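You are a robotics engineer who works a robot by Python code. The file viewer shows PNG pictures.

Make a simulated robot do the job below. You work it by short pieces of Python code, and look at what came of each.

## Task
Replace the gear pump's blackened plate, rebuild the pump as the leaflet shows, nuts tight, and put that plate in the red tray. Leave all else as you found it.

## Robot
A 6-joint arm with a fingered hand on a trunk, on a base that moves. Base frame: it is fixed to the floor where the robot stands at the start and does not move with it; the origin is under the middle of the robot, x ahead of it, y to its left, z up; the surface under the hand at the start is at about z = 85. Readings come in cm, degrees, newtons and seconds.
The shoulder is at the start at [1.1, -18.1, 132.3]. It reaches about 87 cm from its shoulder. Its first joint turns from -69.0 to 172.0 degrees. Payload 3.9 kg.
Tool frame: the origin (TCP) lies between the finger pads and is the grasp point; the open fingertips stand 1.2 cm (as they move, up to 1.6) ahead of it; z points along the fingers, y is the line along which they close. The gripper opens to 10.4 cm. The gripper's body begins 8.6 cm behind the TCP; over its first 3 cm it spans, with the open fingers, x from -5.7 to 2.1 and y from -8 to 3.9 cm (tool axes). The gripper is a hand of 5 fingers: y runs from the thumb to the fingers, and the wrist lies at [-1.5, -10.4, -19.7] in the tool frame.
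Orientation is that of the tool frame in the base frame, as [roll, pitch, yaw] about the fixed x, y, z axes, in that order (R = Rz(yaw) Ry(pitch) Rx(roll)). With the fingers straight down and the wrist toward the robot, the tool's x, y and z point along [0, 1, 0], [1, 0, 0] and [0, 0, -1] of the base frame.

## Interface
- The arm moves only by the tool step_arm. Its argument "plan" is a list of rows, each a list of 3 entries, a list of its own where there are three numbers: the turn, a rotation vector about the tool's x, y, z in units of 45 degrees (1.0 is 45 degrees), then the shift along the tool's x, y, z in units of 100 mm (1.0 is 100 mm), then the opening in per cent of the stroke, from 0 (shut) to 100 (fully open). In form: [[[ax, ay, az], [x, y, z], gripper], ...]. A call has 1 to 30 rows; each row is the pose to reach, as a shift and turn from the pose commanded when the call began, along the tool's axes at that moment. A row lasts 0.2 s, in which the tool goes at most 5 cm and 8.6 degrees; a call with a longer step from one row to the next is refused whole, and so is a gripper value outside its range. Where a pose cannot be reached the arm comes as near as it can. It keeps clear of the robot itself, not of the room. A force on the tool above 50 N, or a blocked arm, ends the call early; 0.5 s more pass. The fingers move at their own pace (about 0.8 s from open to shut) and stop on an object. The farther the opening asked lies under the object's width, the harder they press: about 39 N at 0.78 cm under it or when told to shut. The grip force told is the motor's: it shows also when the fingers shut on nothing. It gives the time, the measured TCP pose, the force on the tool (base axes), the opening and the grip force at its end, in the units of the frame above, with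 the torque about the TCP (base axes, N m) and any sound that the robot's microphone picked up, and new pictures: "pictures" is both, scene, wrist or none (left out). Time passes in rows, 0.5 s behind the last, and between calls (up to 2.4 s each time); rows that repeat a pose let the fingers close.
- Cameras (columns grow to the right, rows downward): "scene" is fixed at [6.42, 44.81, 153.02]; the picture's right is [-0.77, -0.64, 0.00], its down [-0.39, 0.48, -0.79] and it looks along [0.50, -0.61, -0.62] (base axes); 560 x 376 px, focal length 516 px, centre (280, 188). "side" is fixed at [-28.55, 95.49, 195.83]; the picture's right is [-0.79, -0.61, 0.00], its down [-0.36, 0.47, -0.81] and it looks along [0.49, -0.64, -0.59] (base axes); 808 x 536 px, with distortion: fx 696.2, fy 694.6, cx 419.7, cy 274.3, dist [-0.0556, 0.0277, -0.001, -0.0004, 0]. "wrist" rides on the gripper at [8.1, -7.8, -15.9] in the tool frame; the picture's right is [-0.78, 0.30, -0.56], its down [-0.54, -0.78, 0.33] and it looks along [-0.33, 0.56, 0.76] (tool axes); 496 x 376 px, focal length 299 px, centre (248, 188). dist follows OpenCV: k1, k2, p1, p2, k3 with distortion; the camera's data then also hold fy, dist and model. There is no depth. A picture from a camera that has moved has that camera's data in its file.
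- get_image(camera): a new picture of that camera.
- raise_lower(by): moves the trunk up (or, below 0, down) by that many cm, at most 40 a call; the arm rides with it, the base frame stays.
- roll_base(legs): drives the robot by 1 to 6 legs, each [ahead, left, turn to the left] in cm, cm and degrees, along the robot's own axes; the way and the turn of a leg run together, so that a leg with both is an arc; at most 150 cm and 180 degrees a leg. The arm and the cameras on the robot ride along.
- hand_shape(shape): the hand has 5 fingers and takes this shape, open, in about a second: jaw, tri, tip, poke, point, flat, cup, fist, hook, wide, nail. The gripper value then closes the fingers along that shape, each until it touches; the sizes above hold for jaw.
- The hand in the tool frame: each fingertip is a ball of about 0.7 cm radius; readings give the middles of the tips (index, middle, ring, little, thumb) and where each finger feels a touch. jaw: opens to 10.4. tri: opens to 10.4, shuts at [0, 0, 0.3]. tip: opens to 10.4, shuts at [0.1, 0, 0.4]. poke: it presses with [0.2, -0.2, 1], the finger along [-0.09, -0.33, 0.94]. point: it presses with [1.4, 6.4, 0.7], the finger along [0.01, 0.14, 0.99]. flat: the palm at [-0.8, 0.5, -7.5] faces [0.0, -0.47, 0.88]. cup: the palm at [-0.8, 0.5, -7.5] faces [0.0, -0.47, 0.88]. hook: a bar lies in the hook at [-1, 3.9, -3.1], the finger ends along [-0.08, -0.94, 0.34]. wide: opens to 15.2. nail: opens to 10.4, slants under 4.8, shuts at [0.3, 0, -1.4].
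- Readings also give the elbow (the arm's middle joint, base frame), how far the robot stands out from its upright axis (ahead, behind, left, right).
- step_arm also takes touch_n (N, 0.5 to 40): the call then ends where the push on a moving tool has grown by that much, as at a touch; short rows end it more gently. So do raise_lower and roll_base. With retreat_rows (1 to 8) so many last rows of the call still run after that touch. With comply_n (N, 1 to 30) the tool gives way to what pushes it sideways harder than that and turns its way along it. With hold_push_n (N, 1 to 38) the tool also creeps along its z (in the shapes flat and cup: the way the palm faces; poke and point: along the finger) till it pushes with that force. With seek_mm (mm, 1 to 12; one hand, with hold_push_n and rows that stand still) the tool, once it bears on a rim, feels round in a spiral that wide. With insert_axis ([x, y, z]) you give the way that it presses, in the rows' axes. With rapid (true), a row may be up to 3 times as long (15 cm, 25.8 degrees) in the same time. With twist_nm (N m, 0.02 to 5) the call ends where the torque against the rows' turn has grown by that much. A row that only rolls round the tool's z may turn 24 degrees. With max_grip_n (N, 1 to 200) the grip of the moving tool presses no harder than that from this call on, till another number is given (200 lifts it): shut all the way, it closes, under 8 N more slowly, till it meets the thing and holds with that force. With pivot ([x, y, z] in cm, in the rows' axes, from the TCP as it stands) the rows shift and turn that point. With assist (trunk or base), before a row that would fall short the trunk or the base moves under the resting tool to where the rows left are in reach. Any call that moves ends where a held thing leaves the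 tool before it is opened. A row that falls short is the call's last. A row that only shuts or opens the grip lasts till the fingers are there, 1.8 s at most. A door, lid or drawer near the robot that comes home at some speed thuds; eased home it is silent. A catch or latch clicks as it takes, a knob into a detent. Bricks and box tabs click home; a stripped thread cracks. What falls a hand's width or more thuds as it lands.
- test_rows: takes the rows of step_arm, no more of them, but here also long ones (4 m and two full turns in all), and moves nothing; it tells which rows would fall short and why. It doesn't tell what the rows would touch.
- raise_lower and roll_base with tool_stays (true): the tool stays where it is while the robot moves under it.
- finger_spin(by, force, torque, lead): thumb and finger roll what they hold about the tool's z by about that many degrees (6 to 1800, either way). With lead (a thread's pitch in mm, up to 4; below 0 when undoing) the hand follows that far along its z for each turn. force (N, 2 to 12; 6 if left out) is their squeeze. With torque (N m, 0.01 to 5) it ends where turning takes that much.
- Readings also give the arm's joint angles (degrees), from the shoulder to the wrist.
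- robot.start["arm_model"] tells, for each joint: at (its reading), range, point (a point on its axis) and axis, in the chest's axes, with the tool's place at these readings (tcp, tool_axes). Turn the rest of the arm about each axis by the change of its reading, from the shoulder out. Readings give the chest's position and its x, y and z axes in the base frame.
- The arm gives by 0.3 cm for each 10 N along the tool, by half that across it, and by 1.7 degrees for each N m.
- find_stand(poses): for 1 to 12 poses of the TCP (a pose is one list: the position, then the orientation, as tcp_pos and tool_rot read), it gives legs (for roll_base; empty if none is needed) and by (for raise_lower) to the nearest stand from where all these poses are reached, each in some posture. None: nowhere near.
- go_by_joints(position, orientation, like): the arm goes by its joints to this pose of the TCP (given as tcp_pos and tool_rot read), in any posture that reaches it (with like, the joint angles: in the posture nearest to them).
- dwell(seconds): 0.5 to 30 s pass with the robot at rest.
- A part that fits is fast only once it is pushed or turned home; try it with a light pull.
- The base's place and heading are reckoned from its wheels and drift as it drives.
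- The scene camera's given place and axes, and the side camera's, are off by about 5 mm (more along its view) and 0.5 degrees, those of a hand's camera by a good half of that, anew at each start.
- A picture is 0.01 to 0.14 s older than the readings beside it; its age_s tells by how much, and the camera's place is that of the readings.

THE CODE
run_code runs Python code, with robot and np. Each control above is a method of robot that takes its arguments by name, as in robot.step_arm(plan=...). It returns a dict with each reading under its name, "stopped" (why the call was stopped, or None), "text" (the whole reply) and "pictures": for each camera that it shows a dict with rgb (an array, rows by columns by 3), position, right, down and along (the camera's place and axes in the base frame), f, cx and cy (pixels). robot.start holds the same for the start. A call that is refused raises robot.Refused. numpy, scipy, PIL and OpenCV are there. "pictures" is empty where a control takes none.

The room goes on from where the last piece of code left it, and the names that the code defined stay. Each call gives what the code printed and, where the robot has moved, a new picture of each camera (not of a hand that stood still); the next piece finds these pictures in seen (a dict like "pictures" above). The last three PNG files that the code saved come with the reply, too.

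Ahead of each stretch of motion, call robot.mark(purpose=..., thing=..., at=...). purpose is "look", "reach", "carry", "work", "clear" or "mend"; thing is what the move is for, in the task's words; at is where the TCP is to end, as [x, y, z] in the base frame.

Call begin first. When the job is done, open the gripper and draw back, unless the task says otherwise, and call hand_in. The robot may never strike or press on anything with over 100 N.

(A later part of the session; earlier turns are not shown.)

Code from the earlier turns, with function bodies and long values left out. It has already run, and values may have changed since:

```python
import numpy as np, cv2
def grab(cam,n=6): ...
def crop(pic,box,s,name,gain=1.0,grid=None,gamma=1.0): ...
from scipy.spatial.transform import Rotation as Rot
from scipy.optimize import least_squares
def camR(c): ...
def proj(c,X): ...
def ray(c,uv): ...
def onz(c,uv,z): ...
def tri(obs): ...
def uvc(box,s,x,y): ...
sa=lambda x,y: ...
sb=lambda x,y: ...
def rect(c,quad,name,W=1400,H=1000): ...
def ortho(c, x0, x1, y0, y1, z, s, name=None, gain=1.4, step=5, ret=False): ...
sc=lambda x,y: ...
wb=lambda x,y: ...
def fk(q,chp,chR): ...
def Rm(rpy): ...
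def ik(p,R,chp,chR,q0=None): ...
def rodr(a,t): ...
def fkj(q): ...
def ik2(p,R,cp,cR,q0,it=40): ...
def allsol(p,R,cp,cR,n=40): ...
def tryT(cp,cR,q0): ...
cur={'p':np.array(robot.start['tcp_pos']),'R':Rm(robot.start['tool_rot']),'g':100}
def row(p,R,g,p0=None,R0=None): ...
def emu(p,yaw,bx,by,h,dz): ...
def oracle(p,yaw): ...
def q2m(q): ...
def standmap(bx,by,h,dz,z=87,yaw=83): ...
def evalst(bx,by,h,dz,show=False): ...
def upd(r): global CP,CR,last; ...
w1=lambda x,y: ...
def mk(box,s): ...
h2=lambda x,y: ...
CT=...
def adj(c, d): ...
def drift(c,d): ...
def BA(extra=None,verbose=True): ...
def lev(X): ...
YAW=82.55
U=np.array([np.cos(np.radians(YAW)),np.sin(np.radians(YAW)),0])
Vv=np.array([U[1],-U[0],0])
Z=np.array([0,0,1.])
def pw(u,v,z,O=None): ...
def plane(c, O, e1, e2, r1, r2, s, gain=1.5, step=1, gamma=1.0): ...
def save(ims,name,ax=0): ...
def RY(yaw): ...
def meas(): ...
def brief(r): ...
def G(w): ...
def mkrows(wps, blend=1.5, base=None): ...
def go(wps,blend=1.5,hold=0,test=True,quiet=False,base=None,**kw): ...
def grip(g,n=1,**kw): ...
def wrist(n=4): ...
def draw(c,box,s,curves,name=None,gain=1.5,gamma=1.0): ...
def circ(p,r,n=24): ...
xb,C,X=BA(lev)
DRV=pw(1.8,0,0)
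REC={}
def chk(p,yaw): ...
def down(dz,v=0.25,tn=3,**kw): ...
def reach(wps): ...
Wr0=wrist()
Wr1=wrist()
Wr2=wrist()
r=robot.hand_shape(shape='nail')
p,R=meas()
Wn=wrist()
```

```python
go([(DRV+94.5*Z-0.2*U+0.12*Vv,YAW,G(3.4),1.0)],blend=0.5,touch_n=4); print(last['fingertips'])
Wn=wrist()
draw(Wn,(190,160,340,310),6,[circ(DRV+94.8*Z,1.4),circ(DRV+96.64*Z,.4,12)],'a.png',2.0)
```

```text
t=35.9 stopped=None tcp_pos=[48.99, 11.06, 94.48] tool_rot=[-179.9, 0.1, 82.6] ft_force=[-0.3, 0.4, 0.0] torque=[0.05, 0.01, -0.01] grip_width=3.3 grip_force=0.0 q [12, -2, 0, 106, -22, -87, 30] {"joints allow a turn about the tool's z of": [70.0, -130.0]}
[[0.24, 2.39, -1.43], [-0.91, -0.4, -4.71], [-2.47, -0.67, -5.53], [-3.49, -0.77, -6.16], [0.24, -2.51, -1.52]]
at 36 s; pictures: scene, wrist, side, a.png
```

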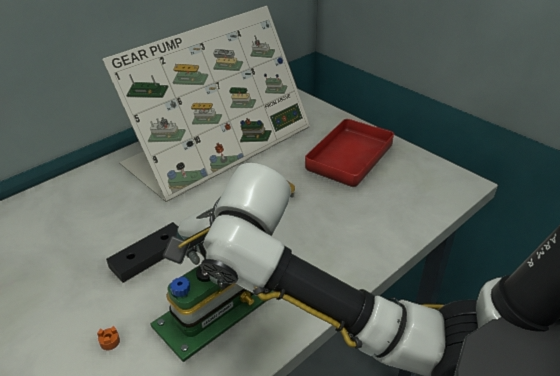

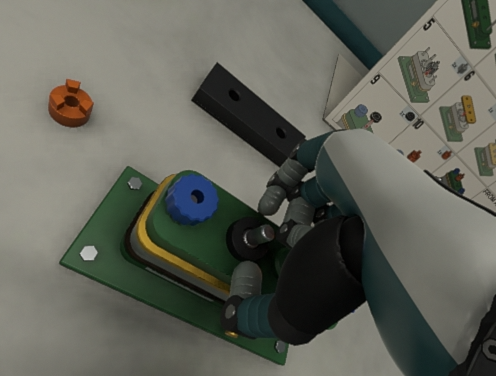

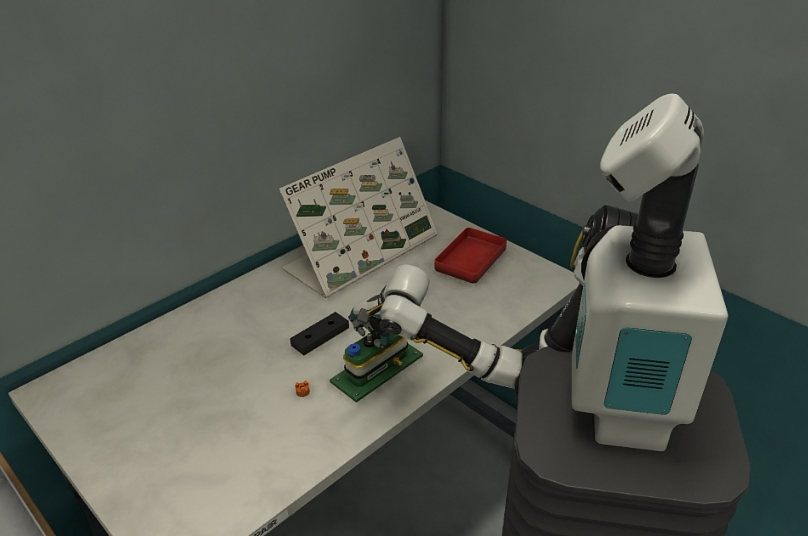

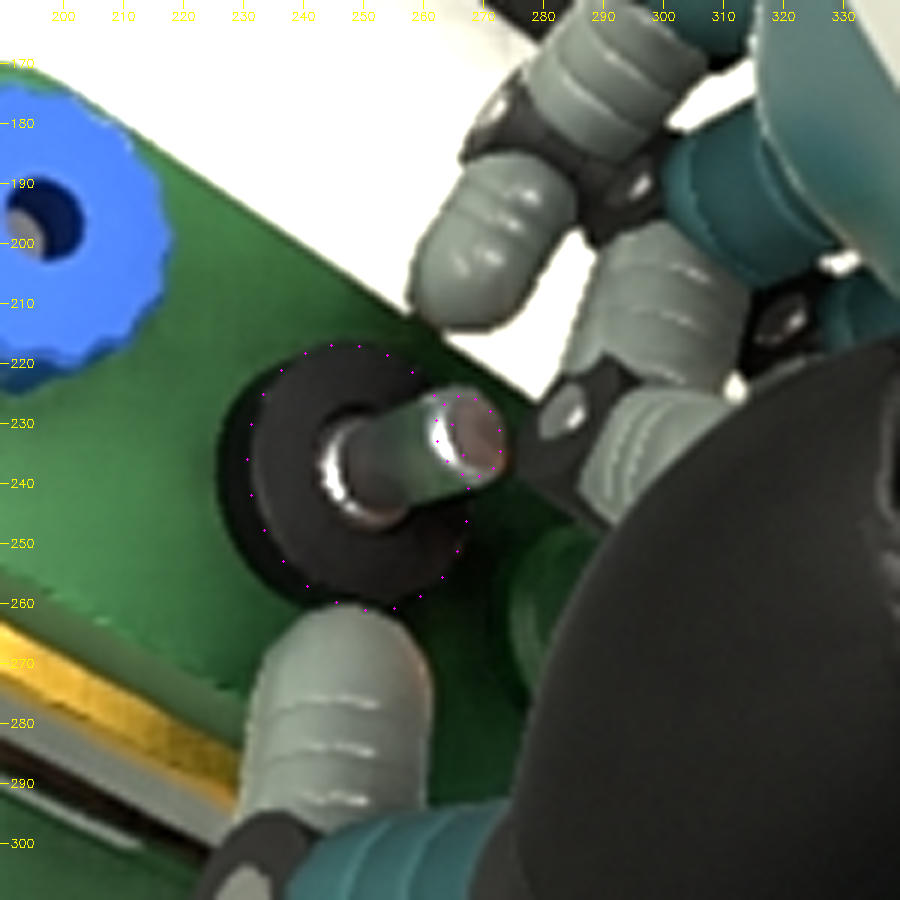

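```python
ct=adj(CT,xb[:6])
def tool_on(uv,axis,val):
    d=ray(ct,uv); return ct['position']+d*(val-ct['position'][axis])/d[axis]
print(tool_on((283,228),0,-0.3),tool_on((275,234),0,-0.6))
r=down(1.7,0.15,3); print(r['text'])
Wn=wrist(); crop(Wn,(190,160,340,310),6,'a.png',2.0,10)
```

```text
[-0.3   0.46 -2.94] [-0.6   0.5  -1.83]
t=38.6 stopped=stopped in row 11: the force on the tool changed by as much as was asked; the commanded pose now lies on the row's line, as far along as the tool got tcp_pos=[49.07, 11.07, 93.33] tool_rot=[179.9, 0.0, 82.6] ft_force=[0.4, -0.8, 3.1] torque=[0.01, -0.08, 0.03] grip_width=3.34 grip_force=0.1 q [12, -2, 0, 105, -22, -84, 30] {'touch': [[0.48, 1.98, -0.79], [-0.34, 0.31, -3.12], None, None, None], "joints allow a turn about the tool's z of": [70.0, -130.0], 'stopped in row 11': "the force on the tool changed by as much as was asked; the commanded pose now lies on the row's line, as far along as the tool got"}
t: 38.6
tcp_pos: [49.07, 11.07, 93.33]
tool_rot: [179.9, 0.0, 82.6]
ft_force: [0.4, -0.8, 3.1]
torque: [0.01, -0.08, 0.03]
grip_width: 3.34
grip_force: 0.1
shape: nail
fingertips: [[0.24, 2.39, -1.43], [-0.91, -0.4, -4.71], [-2.47, -0.67, -5.53], [-3.49, -0.77, -6.16], [0.24, -2.51, -1.52]]
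touch: [[0.48, 1.98, -0.79], [-0.34, 0.31, -3.12], -, -, -]
joint angles: [11.5, -2.1, 0.0, 104.9, -22.5, -84.5, 30.5]
elbow: [11.42, 3.5, 100.77]
joints allow a turn about the tool's z of: [70.0, -130.0]
trunk travel left (down, up): [-42.7, 3.1]
robot x, y, heading: [-5.82, 14.09, 27.5]
stands out: [53.3, 31.5, 28.9, 34.3]
chest position: [-8.36, 12.28, 132.29]
chest axes: [[0.8869, 0.4619, -0.0035], [-0.4619, 0.8869, 0.0019], [0.0039, -0.0001, 1.0]]
stopped in row 11: the force on the tool changed by as much as was asked; the commanded pose now lies on the row's line, as far along as the tool got
at 39 s; pictures: scene, wrist, side, a.png
```

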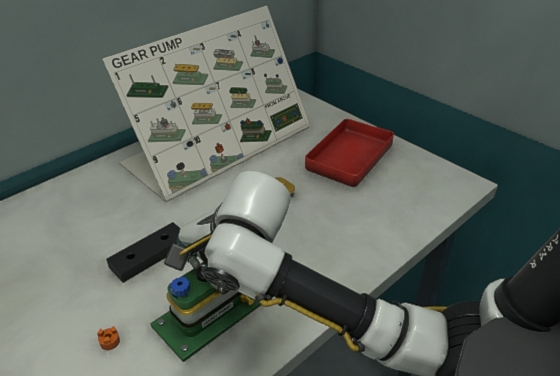

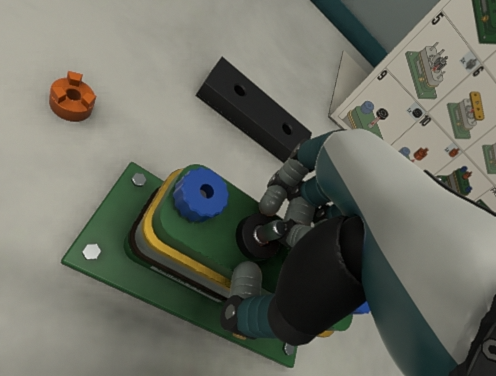

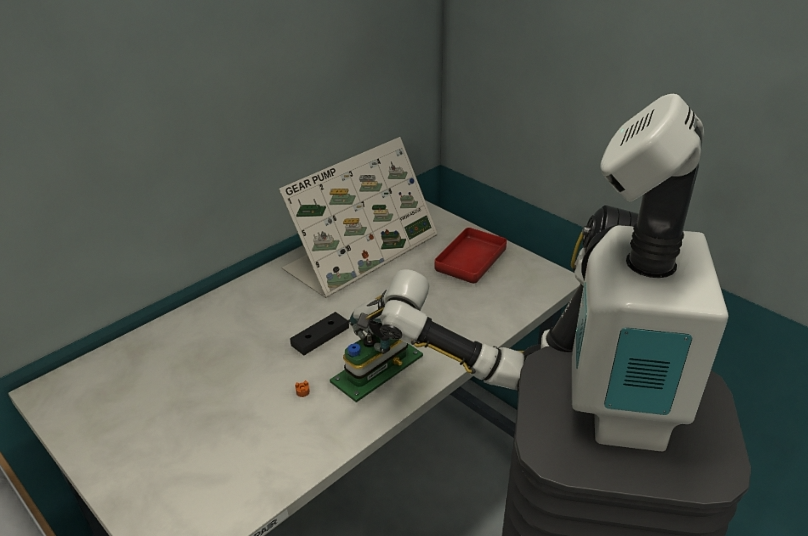

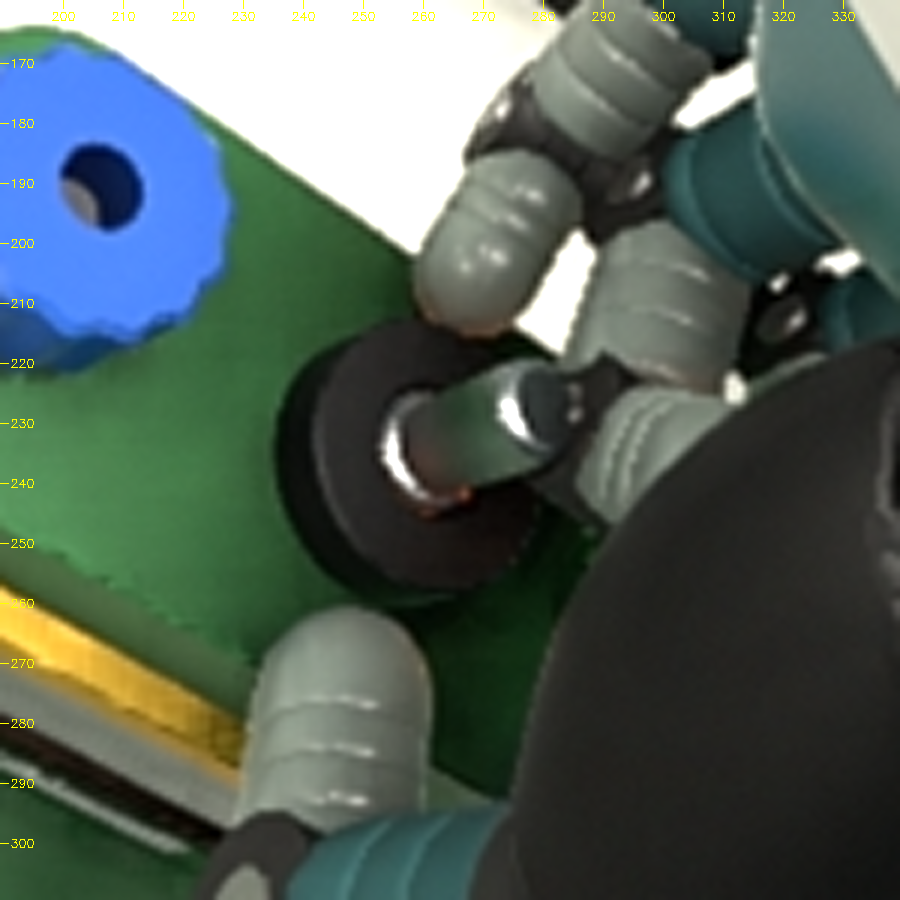

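```python
r=grip(0,n=4,max_grip_n=8,hold_push_n=3)
Wn1=wrist(); crop(Wn1,(190,160,340,310),6,'a.png',2.0,10)
```

```text
t=40.1 stopped=None tcp_pos=[49.06, 11.05, 93.4] tool_rot=[179.9, 0.0, 82.6] ft_force=[3.2, -0.4, 3.2] torque=[0.05, 0.01, -0.02] grip_width=2.37 grip_force=8.0 q [11, -2, 0, 105, -22, -84, 31] {'mean force': [2.05, -1.06, 2.01], 'touch': [[0.2, 1.46, -1.04], None, None, None, [0.17, -1.49, -1.42]], "joints allow a turn about the tool's z of": [70.0, -130.0]}
  tips [[0.3, 1.94, -1.36], [-0.96, -0.27, -5.51], [-2.53, -0.68, -6.33], [-3.62, -0.73, -6.81], [0.14, -1.97, -1.55]]
at 40 s; pictures: scene, wrist, side, a.png
```

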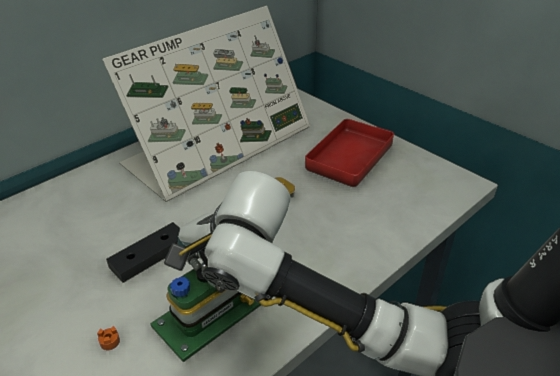

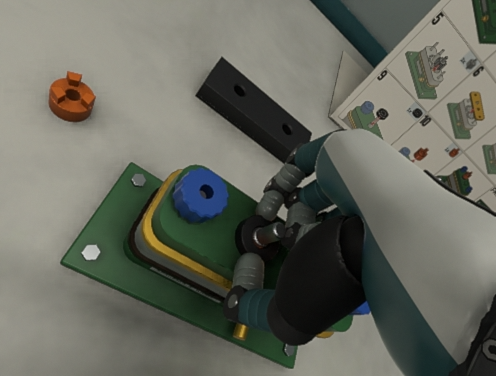

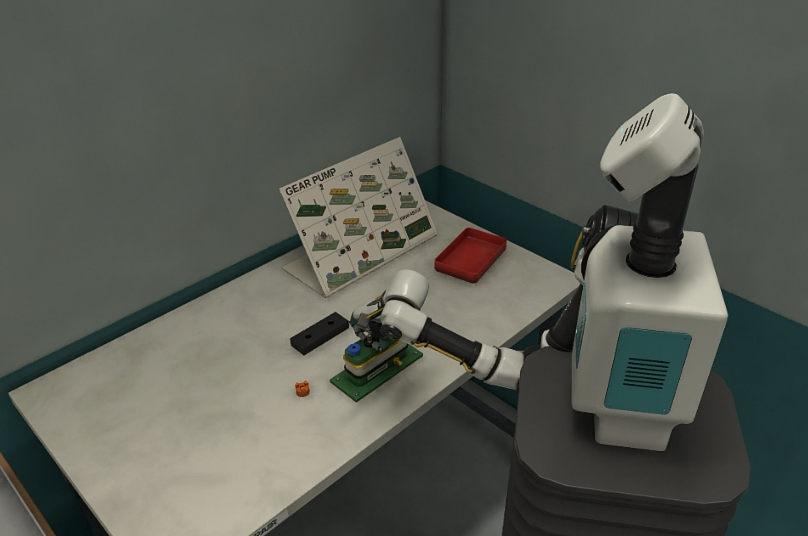

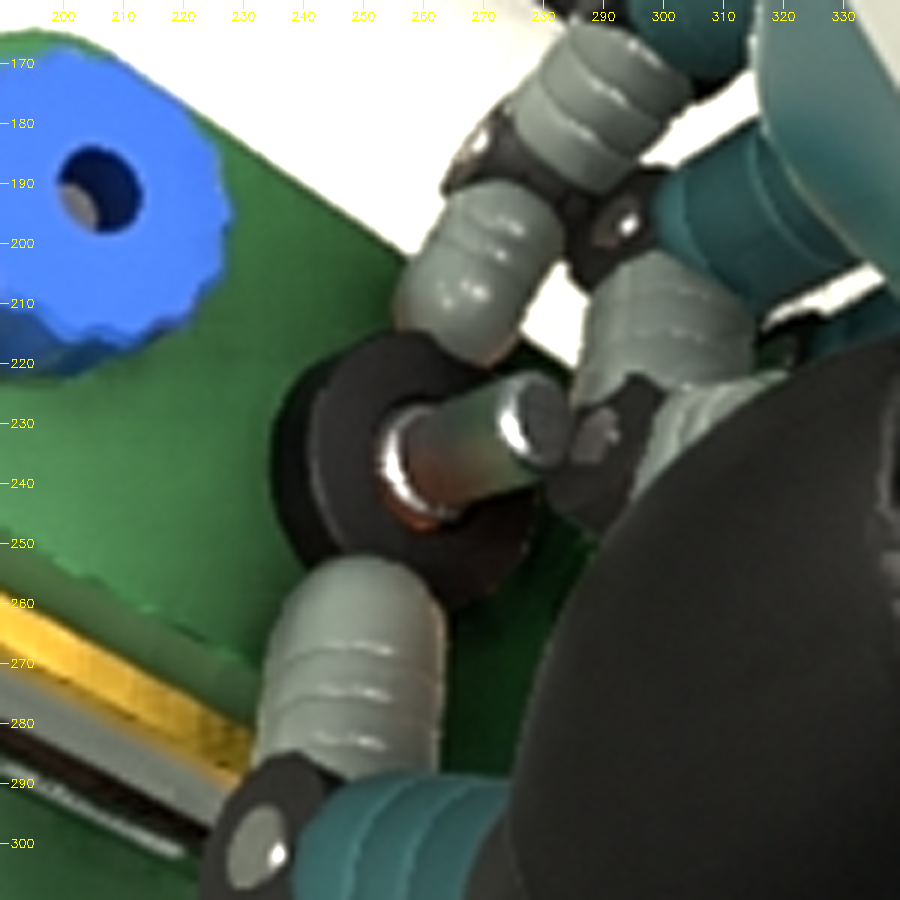

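```python
REC['ring_pump']=dict(p=np.array(last['tcp_pos']),rot=last['tool_rot'])
robot.mark(purpose='work',thing='black ring',at=list(DRV+96.6*Z))
p,R=meas()
go([(p+0.7*Z,None,None,0.25)],blend=0.5,hold=2,touch_n=12); print(last['fingertips'])
Wn2=wrist(); save([crop(Wn1,(210,170,330,290),5,None,2.2,10),crop(Wn2,(210,170,330,290),5,None,2.2,10)],'a.png',1)
```

```text
t=41.9 stopped=None tcp_pos=[49.02, 11.09, 93.85] tool_rot=[-180.0, 0.0, 82.6] ft_force=[1.2, 0.2, 1.6] torque=[0.02, 0.02, 0.01] grip_width=1.15 grip_force=7.8 q [12, -2, 0, 105, -22, -86, 30] {'mean force': [0.78, -0.51, 1.64], 'touch': [[-0.01, 0.5, -1.12], None, None, None, None], "joints allow a turn about the tool's z of": [70.0, -130.0]}
[[0.34, 1.03, -1.65], [-0.86, -0.2, -5.85], [-2.56, -0.37, -6.47], [-3.78, -0.55, -7.08], [0.37, -1.22, -1.73]]
at 42 s; pictures: scene, wrist, side, a.png
```

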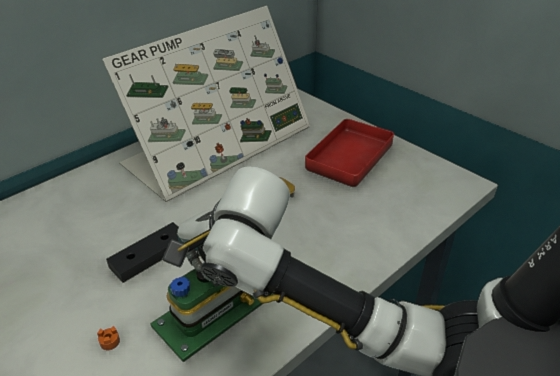

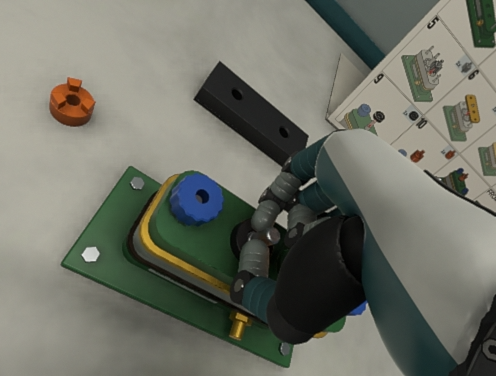

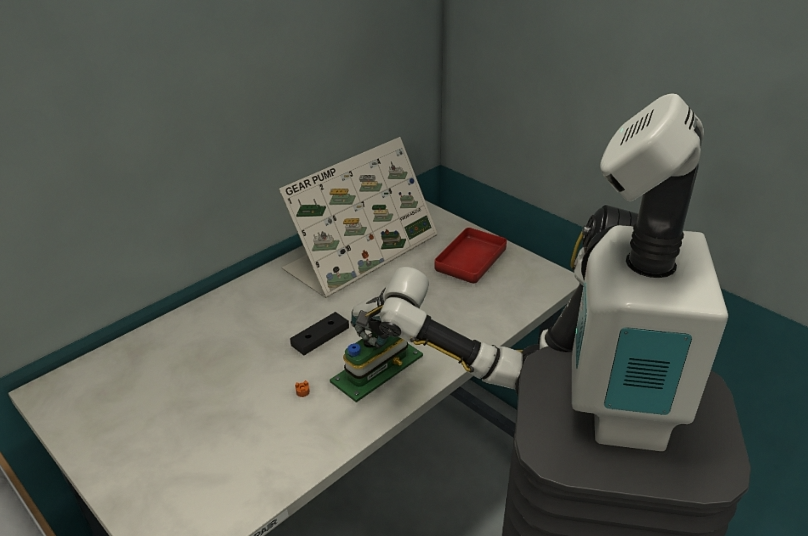

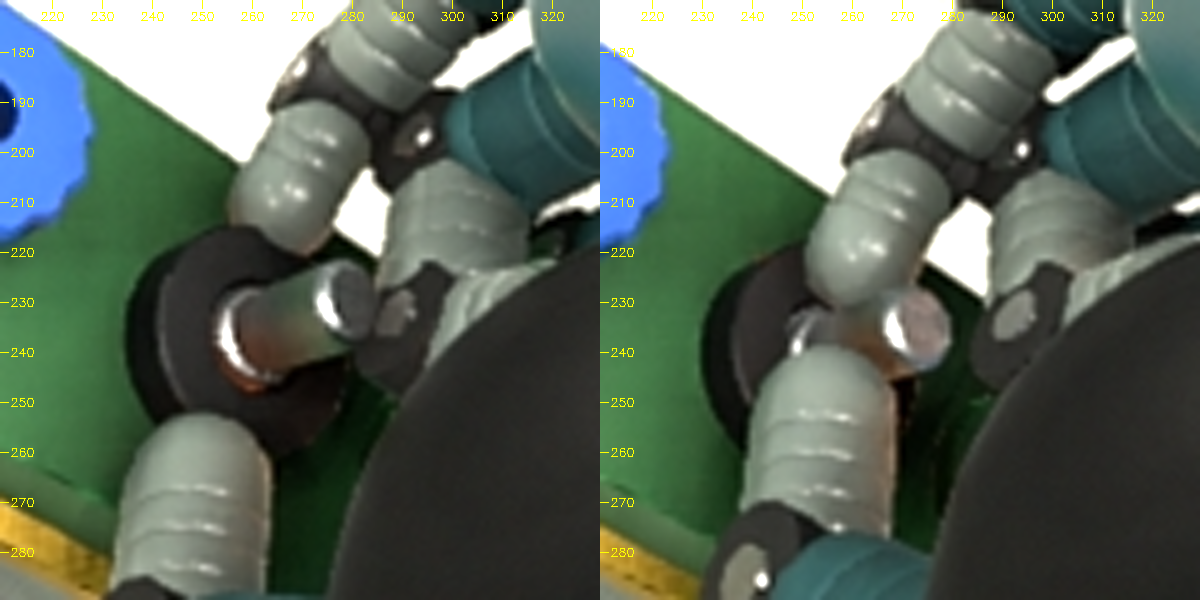

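```python
robot.mark(purpose='mend',thing='black ring',at=list(DRV+95.1*Z))
p,R=meas()
RT=RY(YAW)@Rot.from_euler('x',-1.8,degrees=True).as_matrix()
go([(p+0.3*Z,None,G(3.2),1.0),(DRV+96.6*Z+0.05*Vv,RT,None,1.2)],blend=0.7)
r=robot.hand_shape(shape='tri'); upd(r); cur['g']=100
go([(DRV+95.9*Z+0.05*Vv,RT,G(3.2),1.0)],blend=0.5,hold=1); print(last['fingertips'])
r=down(1.2,0.15,4)
Wr0=wrist(); draw(Wr0,(190,170,310,300),6,[circ(DRV+94.8*Z,1.4),circ(DRV+96.64*Z,.4,12)],'a.png',2.0); print(last['fingertips'])
```

```text
t=43.9 stopped=None tcp_pos=[49.08, 11.23, 96.59] tool_rot=[178.0, -0.3, 82.5] ft_force=[-0.4, 0.0, 0.1] torque=[0.01, 0.0, 0.0] grip_width=3.32 grip_force=0.0 q [13, -3, 0, 109, -24, -88, 28] {"joints allow a turn about the tool's z of": [70.0, -130.0]}
t=46.5 stopped=None tcp_pos=[48.99, 11.16, 95.89] tool_rot=[178.4, 0.1, 82.5] ft_force=[-0.3, -0.1, -0.4] torque=[0.01, -0.01, 0.02] grip_width=5.03 grip_force=0.1 q [12, -3, 0, 108, -24, -87, 29] {"joints allow a turn about the tool's z of": [70.0, -130.0]}
[[0.74, 2.27, 0.42], [-0.92, 2.41, 0.38], [-2.53, -0.69, -5.65], [-3.6, -0.78, -6.21], [-0.1, -4.06, 0.26]]
t=48.9 stopped=stopped in row 8: the force on the tool changed by as much as was asked; the commanded pose now lies on the row's line, as far along as the tool got tcp_pos=[49.01, 11.19, 95.1] tool_rot=[178.4, 0.0, 82.5] ft_force=[-0.7, 0.3, 1.8] torque=[0.05, -0.01, 0.0] grip_width=3.26 grip_force=0.1 q [12, -3, 0, 107, -24, -86, 29] {'touch': [[1.28, 2.28, 1.24], None, None, None, [0.0, -2.36, 0.92]], "joints allow a turn about the tool's z of": [70.0, -130.0], 'stopped in row 8': "the force on the tool changed by as much as was asked; the commanded pose now lies on the row's line, as far along as the tool got"}
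[[0.93, 2.27, 0.42], [-0.88, 2.29, 0.28], [-2.44, -0.66, -5.5], [-3.6, -0.78, -6.21], [-0.01, -2.39, 0.32]]
at 49 s; pictures: scene, wrist, side, a.png
```

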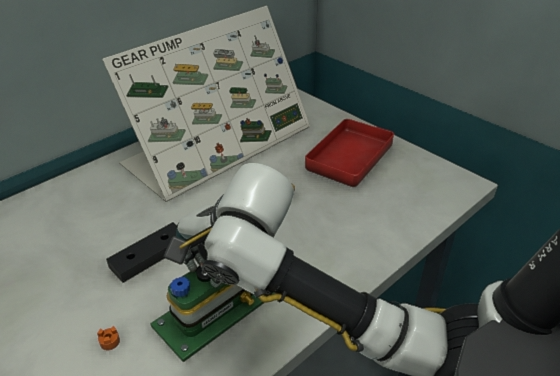

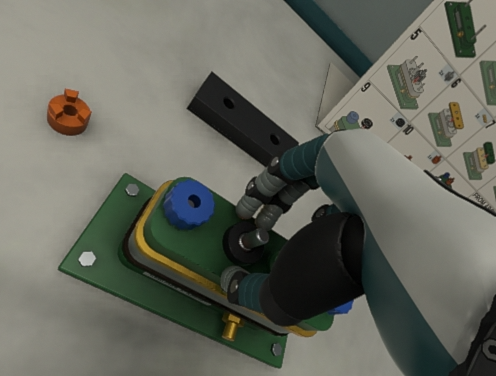

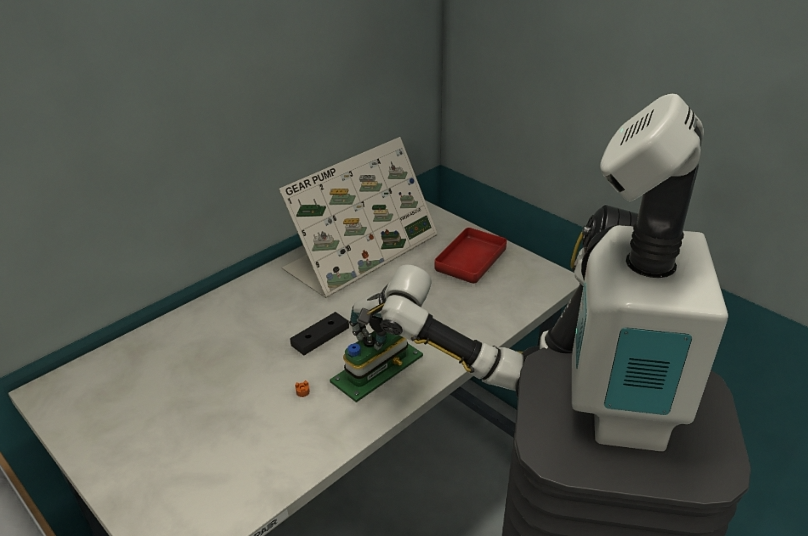

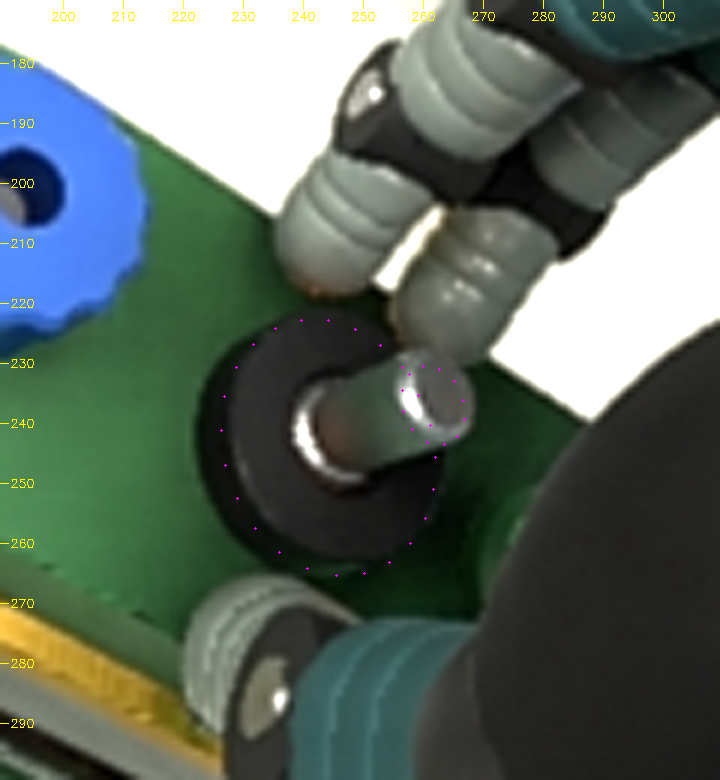

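```python
r=grip(0,n=5,max_grip_n=36,hold_push_n=5)
Wr1=wrist(); REC['ring_pump']=dict(p=np.array(last['tcp_pos']),rot=last['tool_rot'])
crop(Wr1,(190,170,310,300),6,'a.png',2.2,10)
```

```text
t=51.0 stopped=None tcp_pos=[49.07, 11.61, 95.0] tool_rot=[178.4, -0.2, 82.5] ft_force=[0.4, 9.0, 5.1] torque=[-0.02, 0.05, -0.06] grip_width=1.3 grip_force=36.4 q [12, -3, 0, 107, -24, -85, 30] {'mean force': [0.66, 4.77, 4.45], 'touch': [[0.73, 0.63, 0.19], [-0.54, 1.5, 0.48], None, None, [-0.96, -2.29, 0.96]], "joints allow a turn about the tool's z of": [70.0, -130.0]}
  tips [[1.01, 0.68, 0.16], [-0.24, 1.74, 0.22], [-2.47, -0.65, -6.54], [-3.65, -0.66, -7.06], [-0.41, -2.15, 0.28]]
at 51 s; pictures: scene, wrist, side, a.png
```

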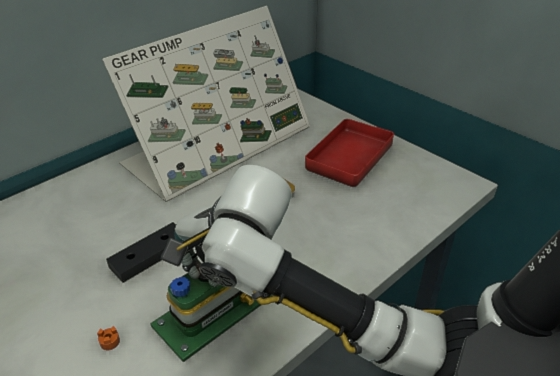

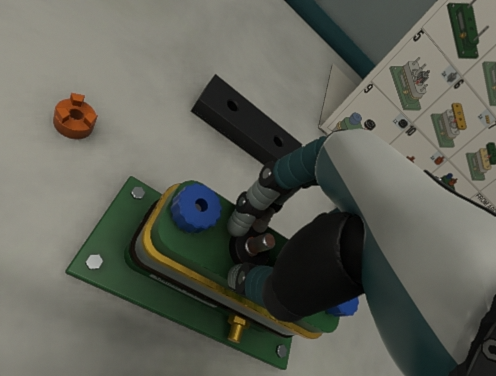

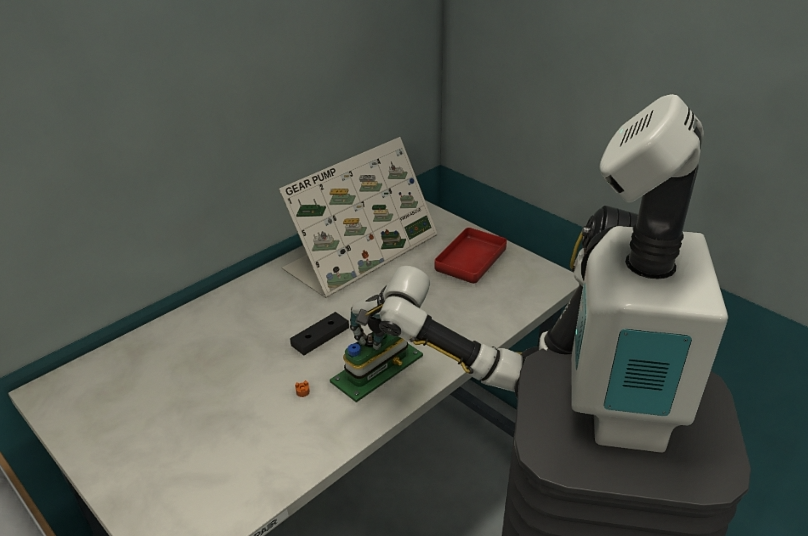

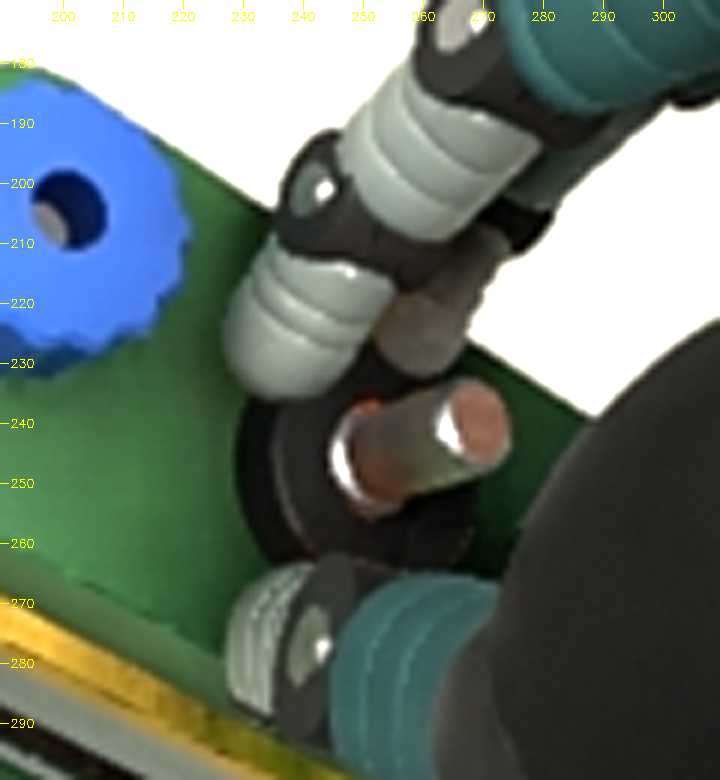

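```python
robot.mark(purpose='work',thing='black ring',at=list(DRV+96*Z))
def rel(d,n=1,hold=2,**kw):
    p,R=meas(); rows=[row(p+np.array(d)*(i+1)/n,R,cur['g'],p,R) for i in range(n)]; rows+=[rows[-1]]*hold
    r=robot.step_arm(plan=rows,**kw); upd(r); brief(r); print('  tips',[r['fingertips'][i] for i in (0,1,4)]); return r
ims=[]
for i in range(2):
    r=rel([0,0,0.3],n=2,hold=1); ims.append(crop(wrist(2),(200,180,300,290),5,None,2.2,10))
    if r['stopped']: break
save(ims,'a.png',1)
```

```text
t=51.7 stopped=None tcp_pos=[49.06, 11.6, 95.01] tool_rot=[178.5, -0.1, 82.4] ft_force=[0.0, 11.4, 0.2] torque=[0.04, -0.05, -0.07] grip_width=1.3 grip_force=36.4 q [12, -3, 0, 107, -24, -86, 29] {'touch': [[0.66, 0.52, 0.38], [-0.42, 1.53, 0.45], None, None, [-1.06, -2.3, 1.02]], "joints allow a turn about the tool's z of": [70.0, -130.0]}
  tips [[1.01, 0.68, 0.16], [-0.36, 1.87, 0.35], [-0.41, -2.15, 0.28]]
t=52.8 stopped=None tcp_pos=[48.75, 11.77, 95.69] tool_rot=[178.3, -0.4, 82.6] ft_force=[-4.5, 10.8, 4.1] torque=[-0.42, -0.1, -0.1] grip_width=0.63 grip_force=36.5 q [12, -4, 0, 108, -24, -86, 29] {'touch': [None, [-0.33, 1.81, 1.32], None, None, [-0.64, -0.77, 0.51]], "joints allow a turn about the tool's z of": [70.0, -130.0]}
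  tips [[0.61, -0.49, -0.35], [-0.3, 1.78, 0.5], [-0.05, -0.21, -0.1]]
at 53 s; pictures: scene, wrist, side, a.png
```

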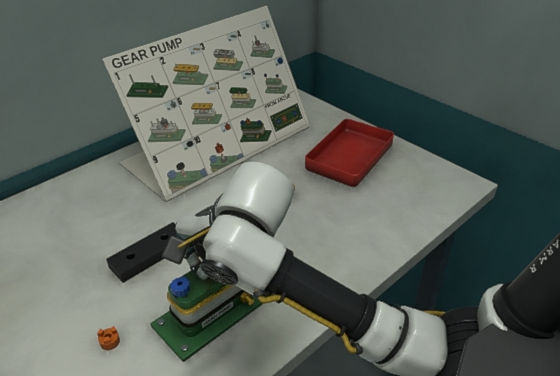

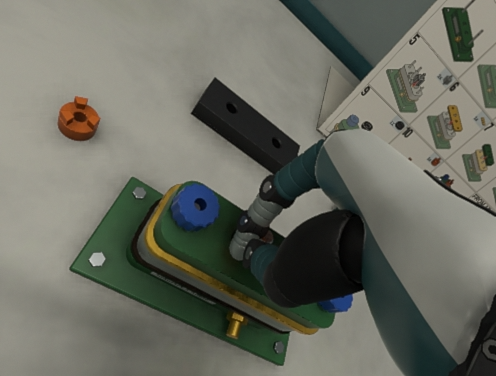

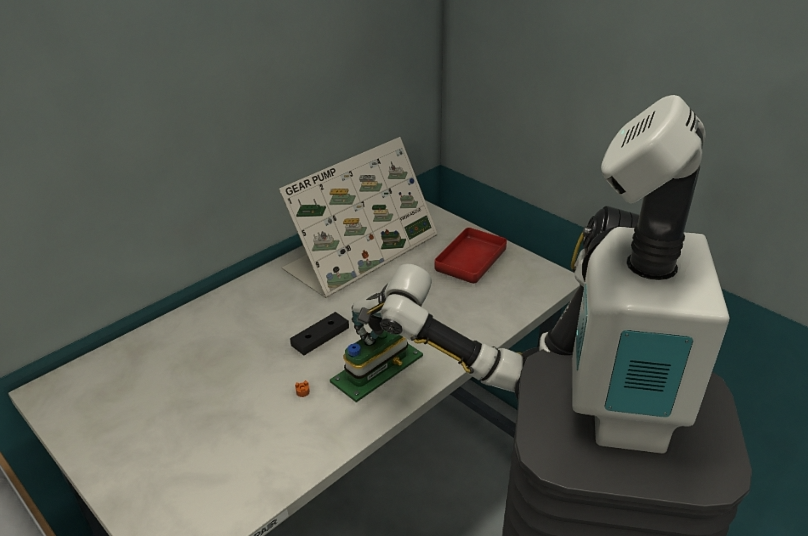

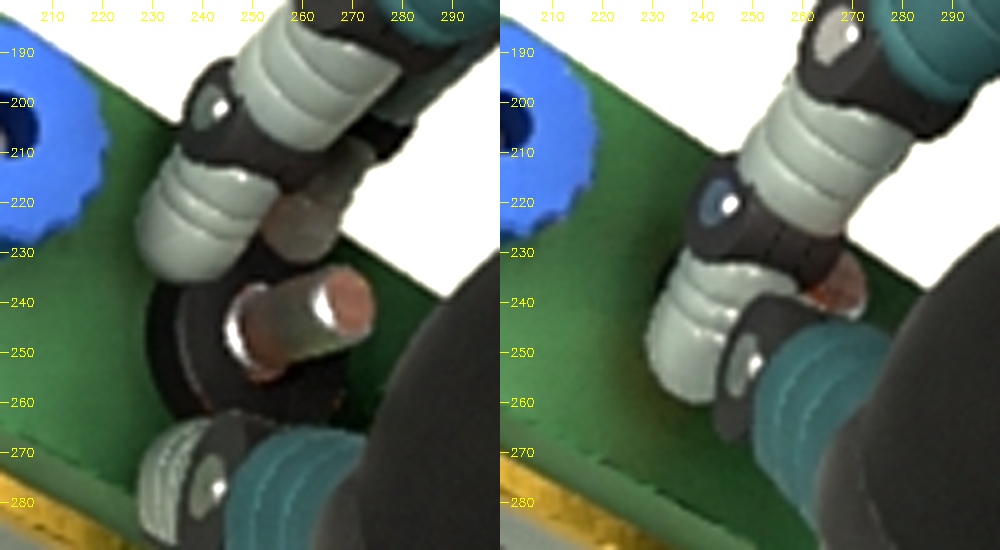

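```python
robot.mark(purpose='clear',thing='black ring',at=list(DRV+97.5*Z))
grip(G(4.5),max_grip_n=20)
go([(DRV+97.8*Z,YAW,None,1.0)],blend=0.5)
W5=wrist(6); S3=adj(grab('scene',8),xb[6:12])
draw(W5,(180,190,280,290),10,[circ(DRV+94.8*Z,1.4),circ(DRV+94.12*Z,1.4),circ(DRV+96.64*Z,.4,12)],'a.png',2.2,0.7)
crop(W5,(180,190,280,290),10,'b.png',2.4,10,0.7)
```

```text
t=55.0 stopped=None tcp_pos=[48.72, 11.53, 95.69] tool_rot=[178.4, -0.5, 82.7] ft_force=[-0.6, -0.6, 0.6] torque=[0.03, -0.02, 0.01] grip_width=4.47 grip_force=0.0 q [12, -4, 0, 108, -24, -86, 29] {'mean force': [4.91, -0.46, 0.97], "joints allow a turn about the tool's z of": [70.0, -130.0]}
  tips [[0.95, 2.86, 0.35], [-0.96, 2.98, 0.39], [-2.46, -0.79, -5.61], [-3.65, -0.9, -6.17], [0.03, -3.06, 0.24]]
t=55.9 stopped=None tcp_pos=[49.16, 10.86, 97.46] tool_rot=[-180.0, 0.6, 82.5] ft_force=[-0.7, 0.2, -0.9] torque=[-0.02, -0.01, 0.0] grip_width=4.47 grip_force=0.1 q [15, -2, 0, 109, -22, -92, 28] {"joints allow a turn about the tool's z of": [60.0, -120.0]}
at 56 s; pictures: scene, wrist, side, a.png, b.png
```

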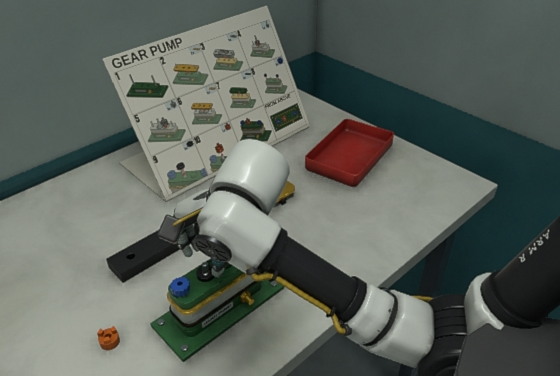

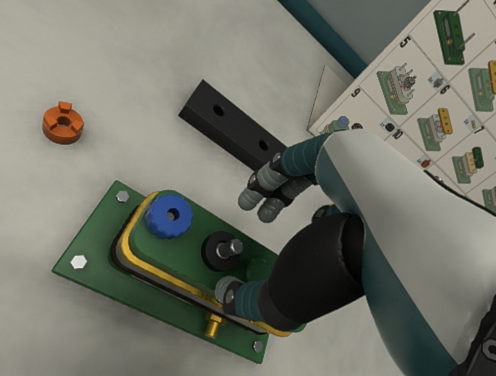

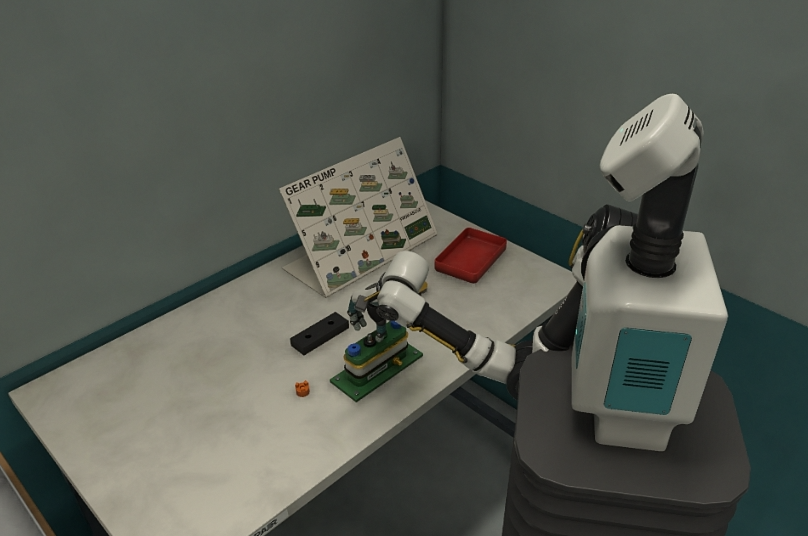

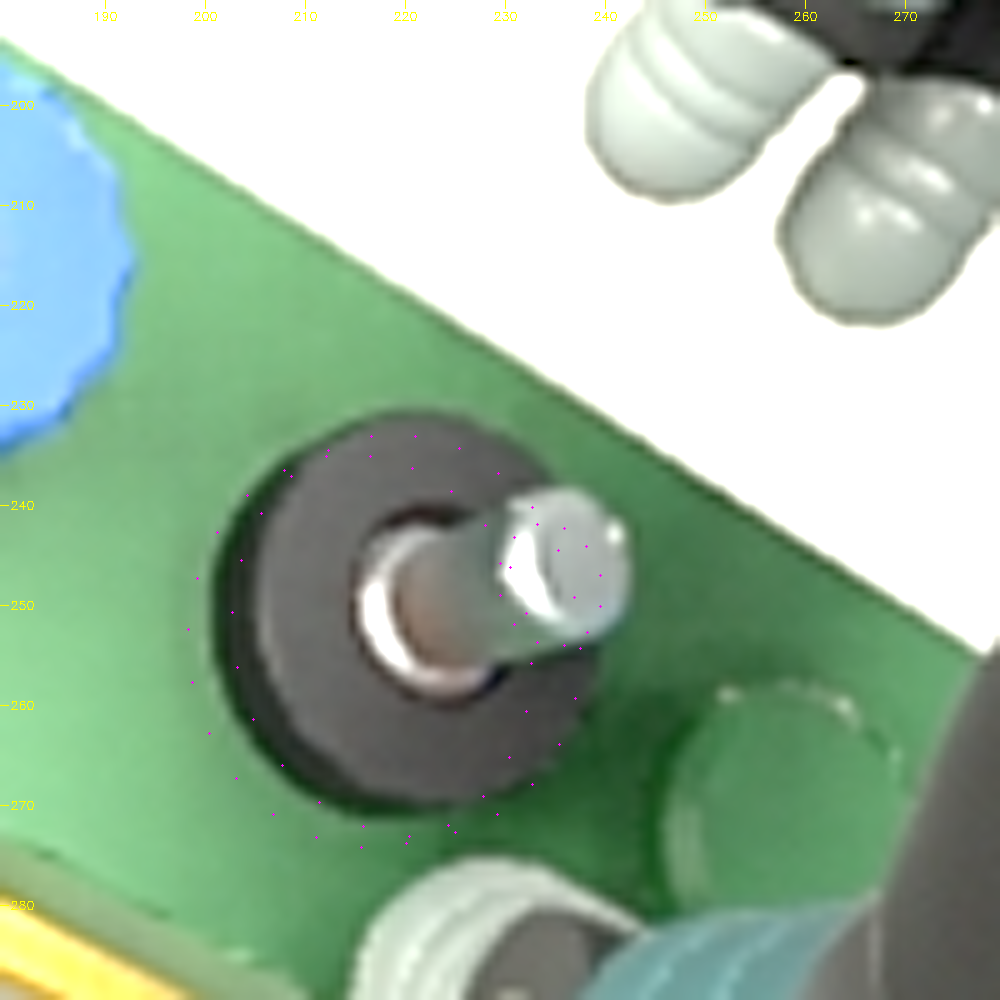

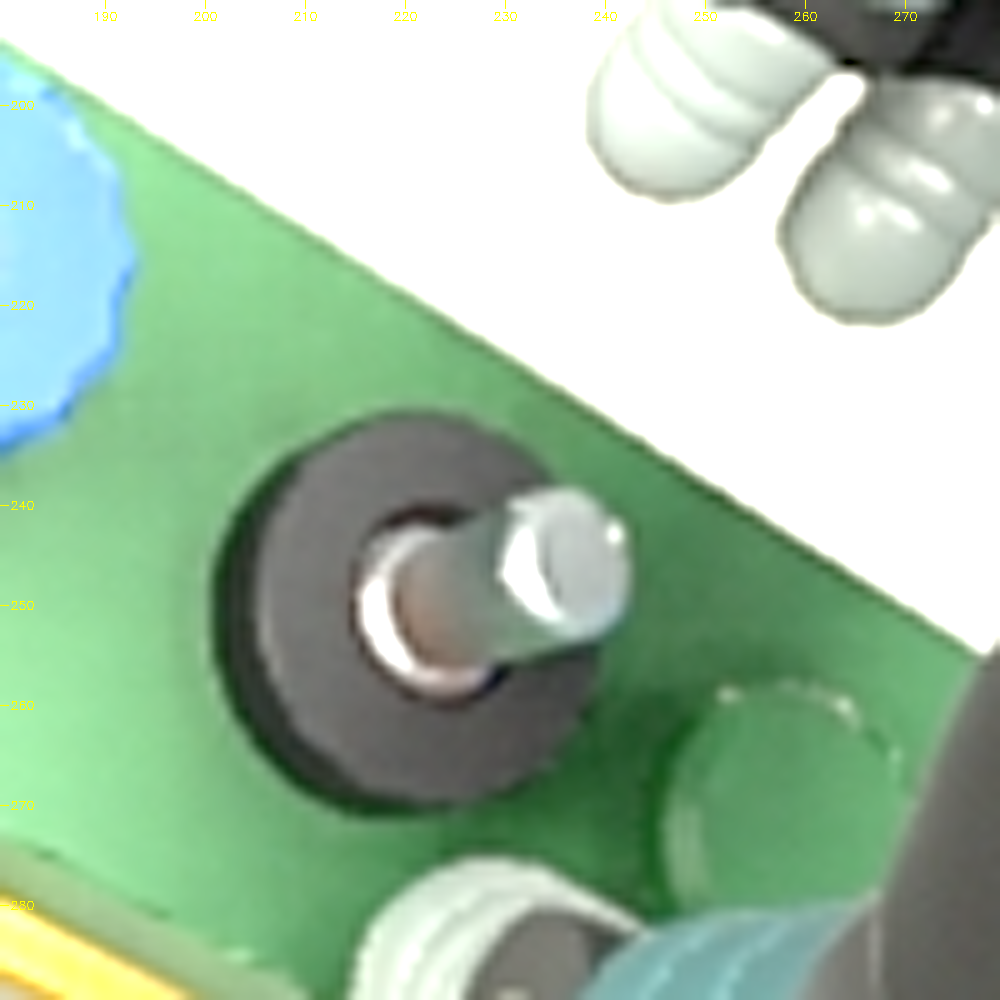

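```python
from scipy.ndimage import map_coordinates, gaussian_filter
def edgefit(c,pts,nrm,dof='xy',search=4,iters=4,center=None,verbose=False,thr=2.0,pol=None):
    """pts,nrm: 3D model edge points and outward normals. fits a shift (and yaw / radius). returns params"""
    img=np.log(np.asarray(c.get('f32',c['rgb']),float)+8)*40
    pts=np.array(pts,float); nrm=np.array(nrm,float); cen=pts.mean(0) if center is None else np.array(center)
    keys={'x':0,'y':1,'z':2,'t':3,'r':4}; idx=[keys[k] for k in dof]; par=np.zeros(5)
    def model(par):
        Rz=Rm([0,0,par[3]]); return (pts+par[4]*nrm-cen)@Rz.T+cen+par[:3], nrm@Rz.T
    for it in range(iters):
        P_,N_=model(par); uv=proj(c,P_); T_=np.cross(N_,Z); t2=proj(c,P_+0.01*T_)-uv; n2=np.stack([t2[:,1],-t2[:,0]],1); n2/=np.linalg.norm(n2,axis=1)[:,None]
        sg=np.sign(((proj(c,P_+0.01*N_)-uv)*n2).sum(1)); n2*=sg[:,None]
        sr=search if it<2 else min(search,2); s=np.arange(-sr-.5,sr+.51,0.25); xy=uv[:,None,:]+s[None,:,None]*n2[:,None,:]
        pr=np.stack([map_coordinates(img[...,k],[xy[...,1],xy[...,0]],order=3,mode='nearest') for k in range(3)],-1)
        d=pr[:,4:]-pr[:,:-4]; g=np.linalg.norm(d,axis=2)
        if pol is not None: g=g*(np.sign(d@np.array(pol))>0)
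        k=g.argmax(1); off=s[2:-2][k]; w=(g.max(1)>thr)&(k>0)&(k<g.shape[1]-1); tg=uv+off[:,None]*n2
        def f(x):
            p=par.copy(); p[idx]=x; return (((proj(c,model(p)[0])-tg)*n2).sum(1))[w]
        sol=least_squares(f,par[idx],loss='cauchy',f_scale=0.4); par[idx]=sol.x
    if verbose: print('fit',par,'n',w.sum(),'/',len(w),'med res',round(float(np.median(np.abs(sol.fun))),2))
    return par,model(par)[0]
def arc(p,r,a0,a1,n=40):
    t=np.radians(np.linspace(a0,a1,n)); N_=np.cos(t)[:,None]*U+np.sin(t)[:,None]*Vv; return np.array(p)+r*N_,N_
def intool(Xw,r=None):
    r=last if r is None else r; return Rm(r['tool_rot']).T@(np.array(Xw)-np.array(r['tcp_pos']))
robot.mark(purpose='mend',thing='black ring',at=list(DRV+95.1*Z))
r=robot.hand_shape(shape='tip'); upd(r); cur['g']=100; print(r['fingertips'])
go([(DRV+96.1*Z,RT,G(3.3),0.5)],blend=0.5,hold=3); print(last['fingertips'])
W6=wrist()
par,P_=edgefit(W6,*arc(DRV+94.75*Z,1.38,-100,120),dof='xyr',verbose=True); print('ring in tool',intool(DRV+94.75*Z+par[:3]))
draw(W6,(190,170,310,300),7,[P_],'a.png',2.2,0.8)
```

```text
[[0.04, 5.85, 0.23], [-0.89, -0.39, -4.29], [-2.46, -0.79, -5.61], [-3.65, -0.9, -6.17], [-0.03, -5.91, 0.18]]
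t=59.2 stopped=None tcp_pos=[49.16, 11.14, 96.26] tool_rot=[178.5, 0.3, 82.5] ft_force=[0.5, 0.9, 0.7] torque=[0.0, -0.01, -0.01] grip_width=3.5 grip_force=0.0 q [13, -3, 0, 108, -24, -88, 28] {'mean force': [-0.03, -0.06, 0.06], "joints allow a turn about the tool's z of": [70.0, -130.0]}
[[0.11, 2.32, 0.39], [-0.94, -0.39, -4.68], [-2.46, -0.72, -5.51], [-3.67, -0.73, -6.07], [0.02, -2.4, 0.34]]
fit [ 0.05 -0.15  0.    0.    0.07] n 36 / 40 med res 0.22
ring in tool [-0.08 -0.16  1.51]
at 59 s; pictures: scene, wrist, side, a.png
```

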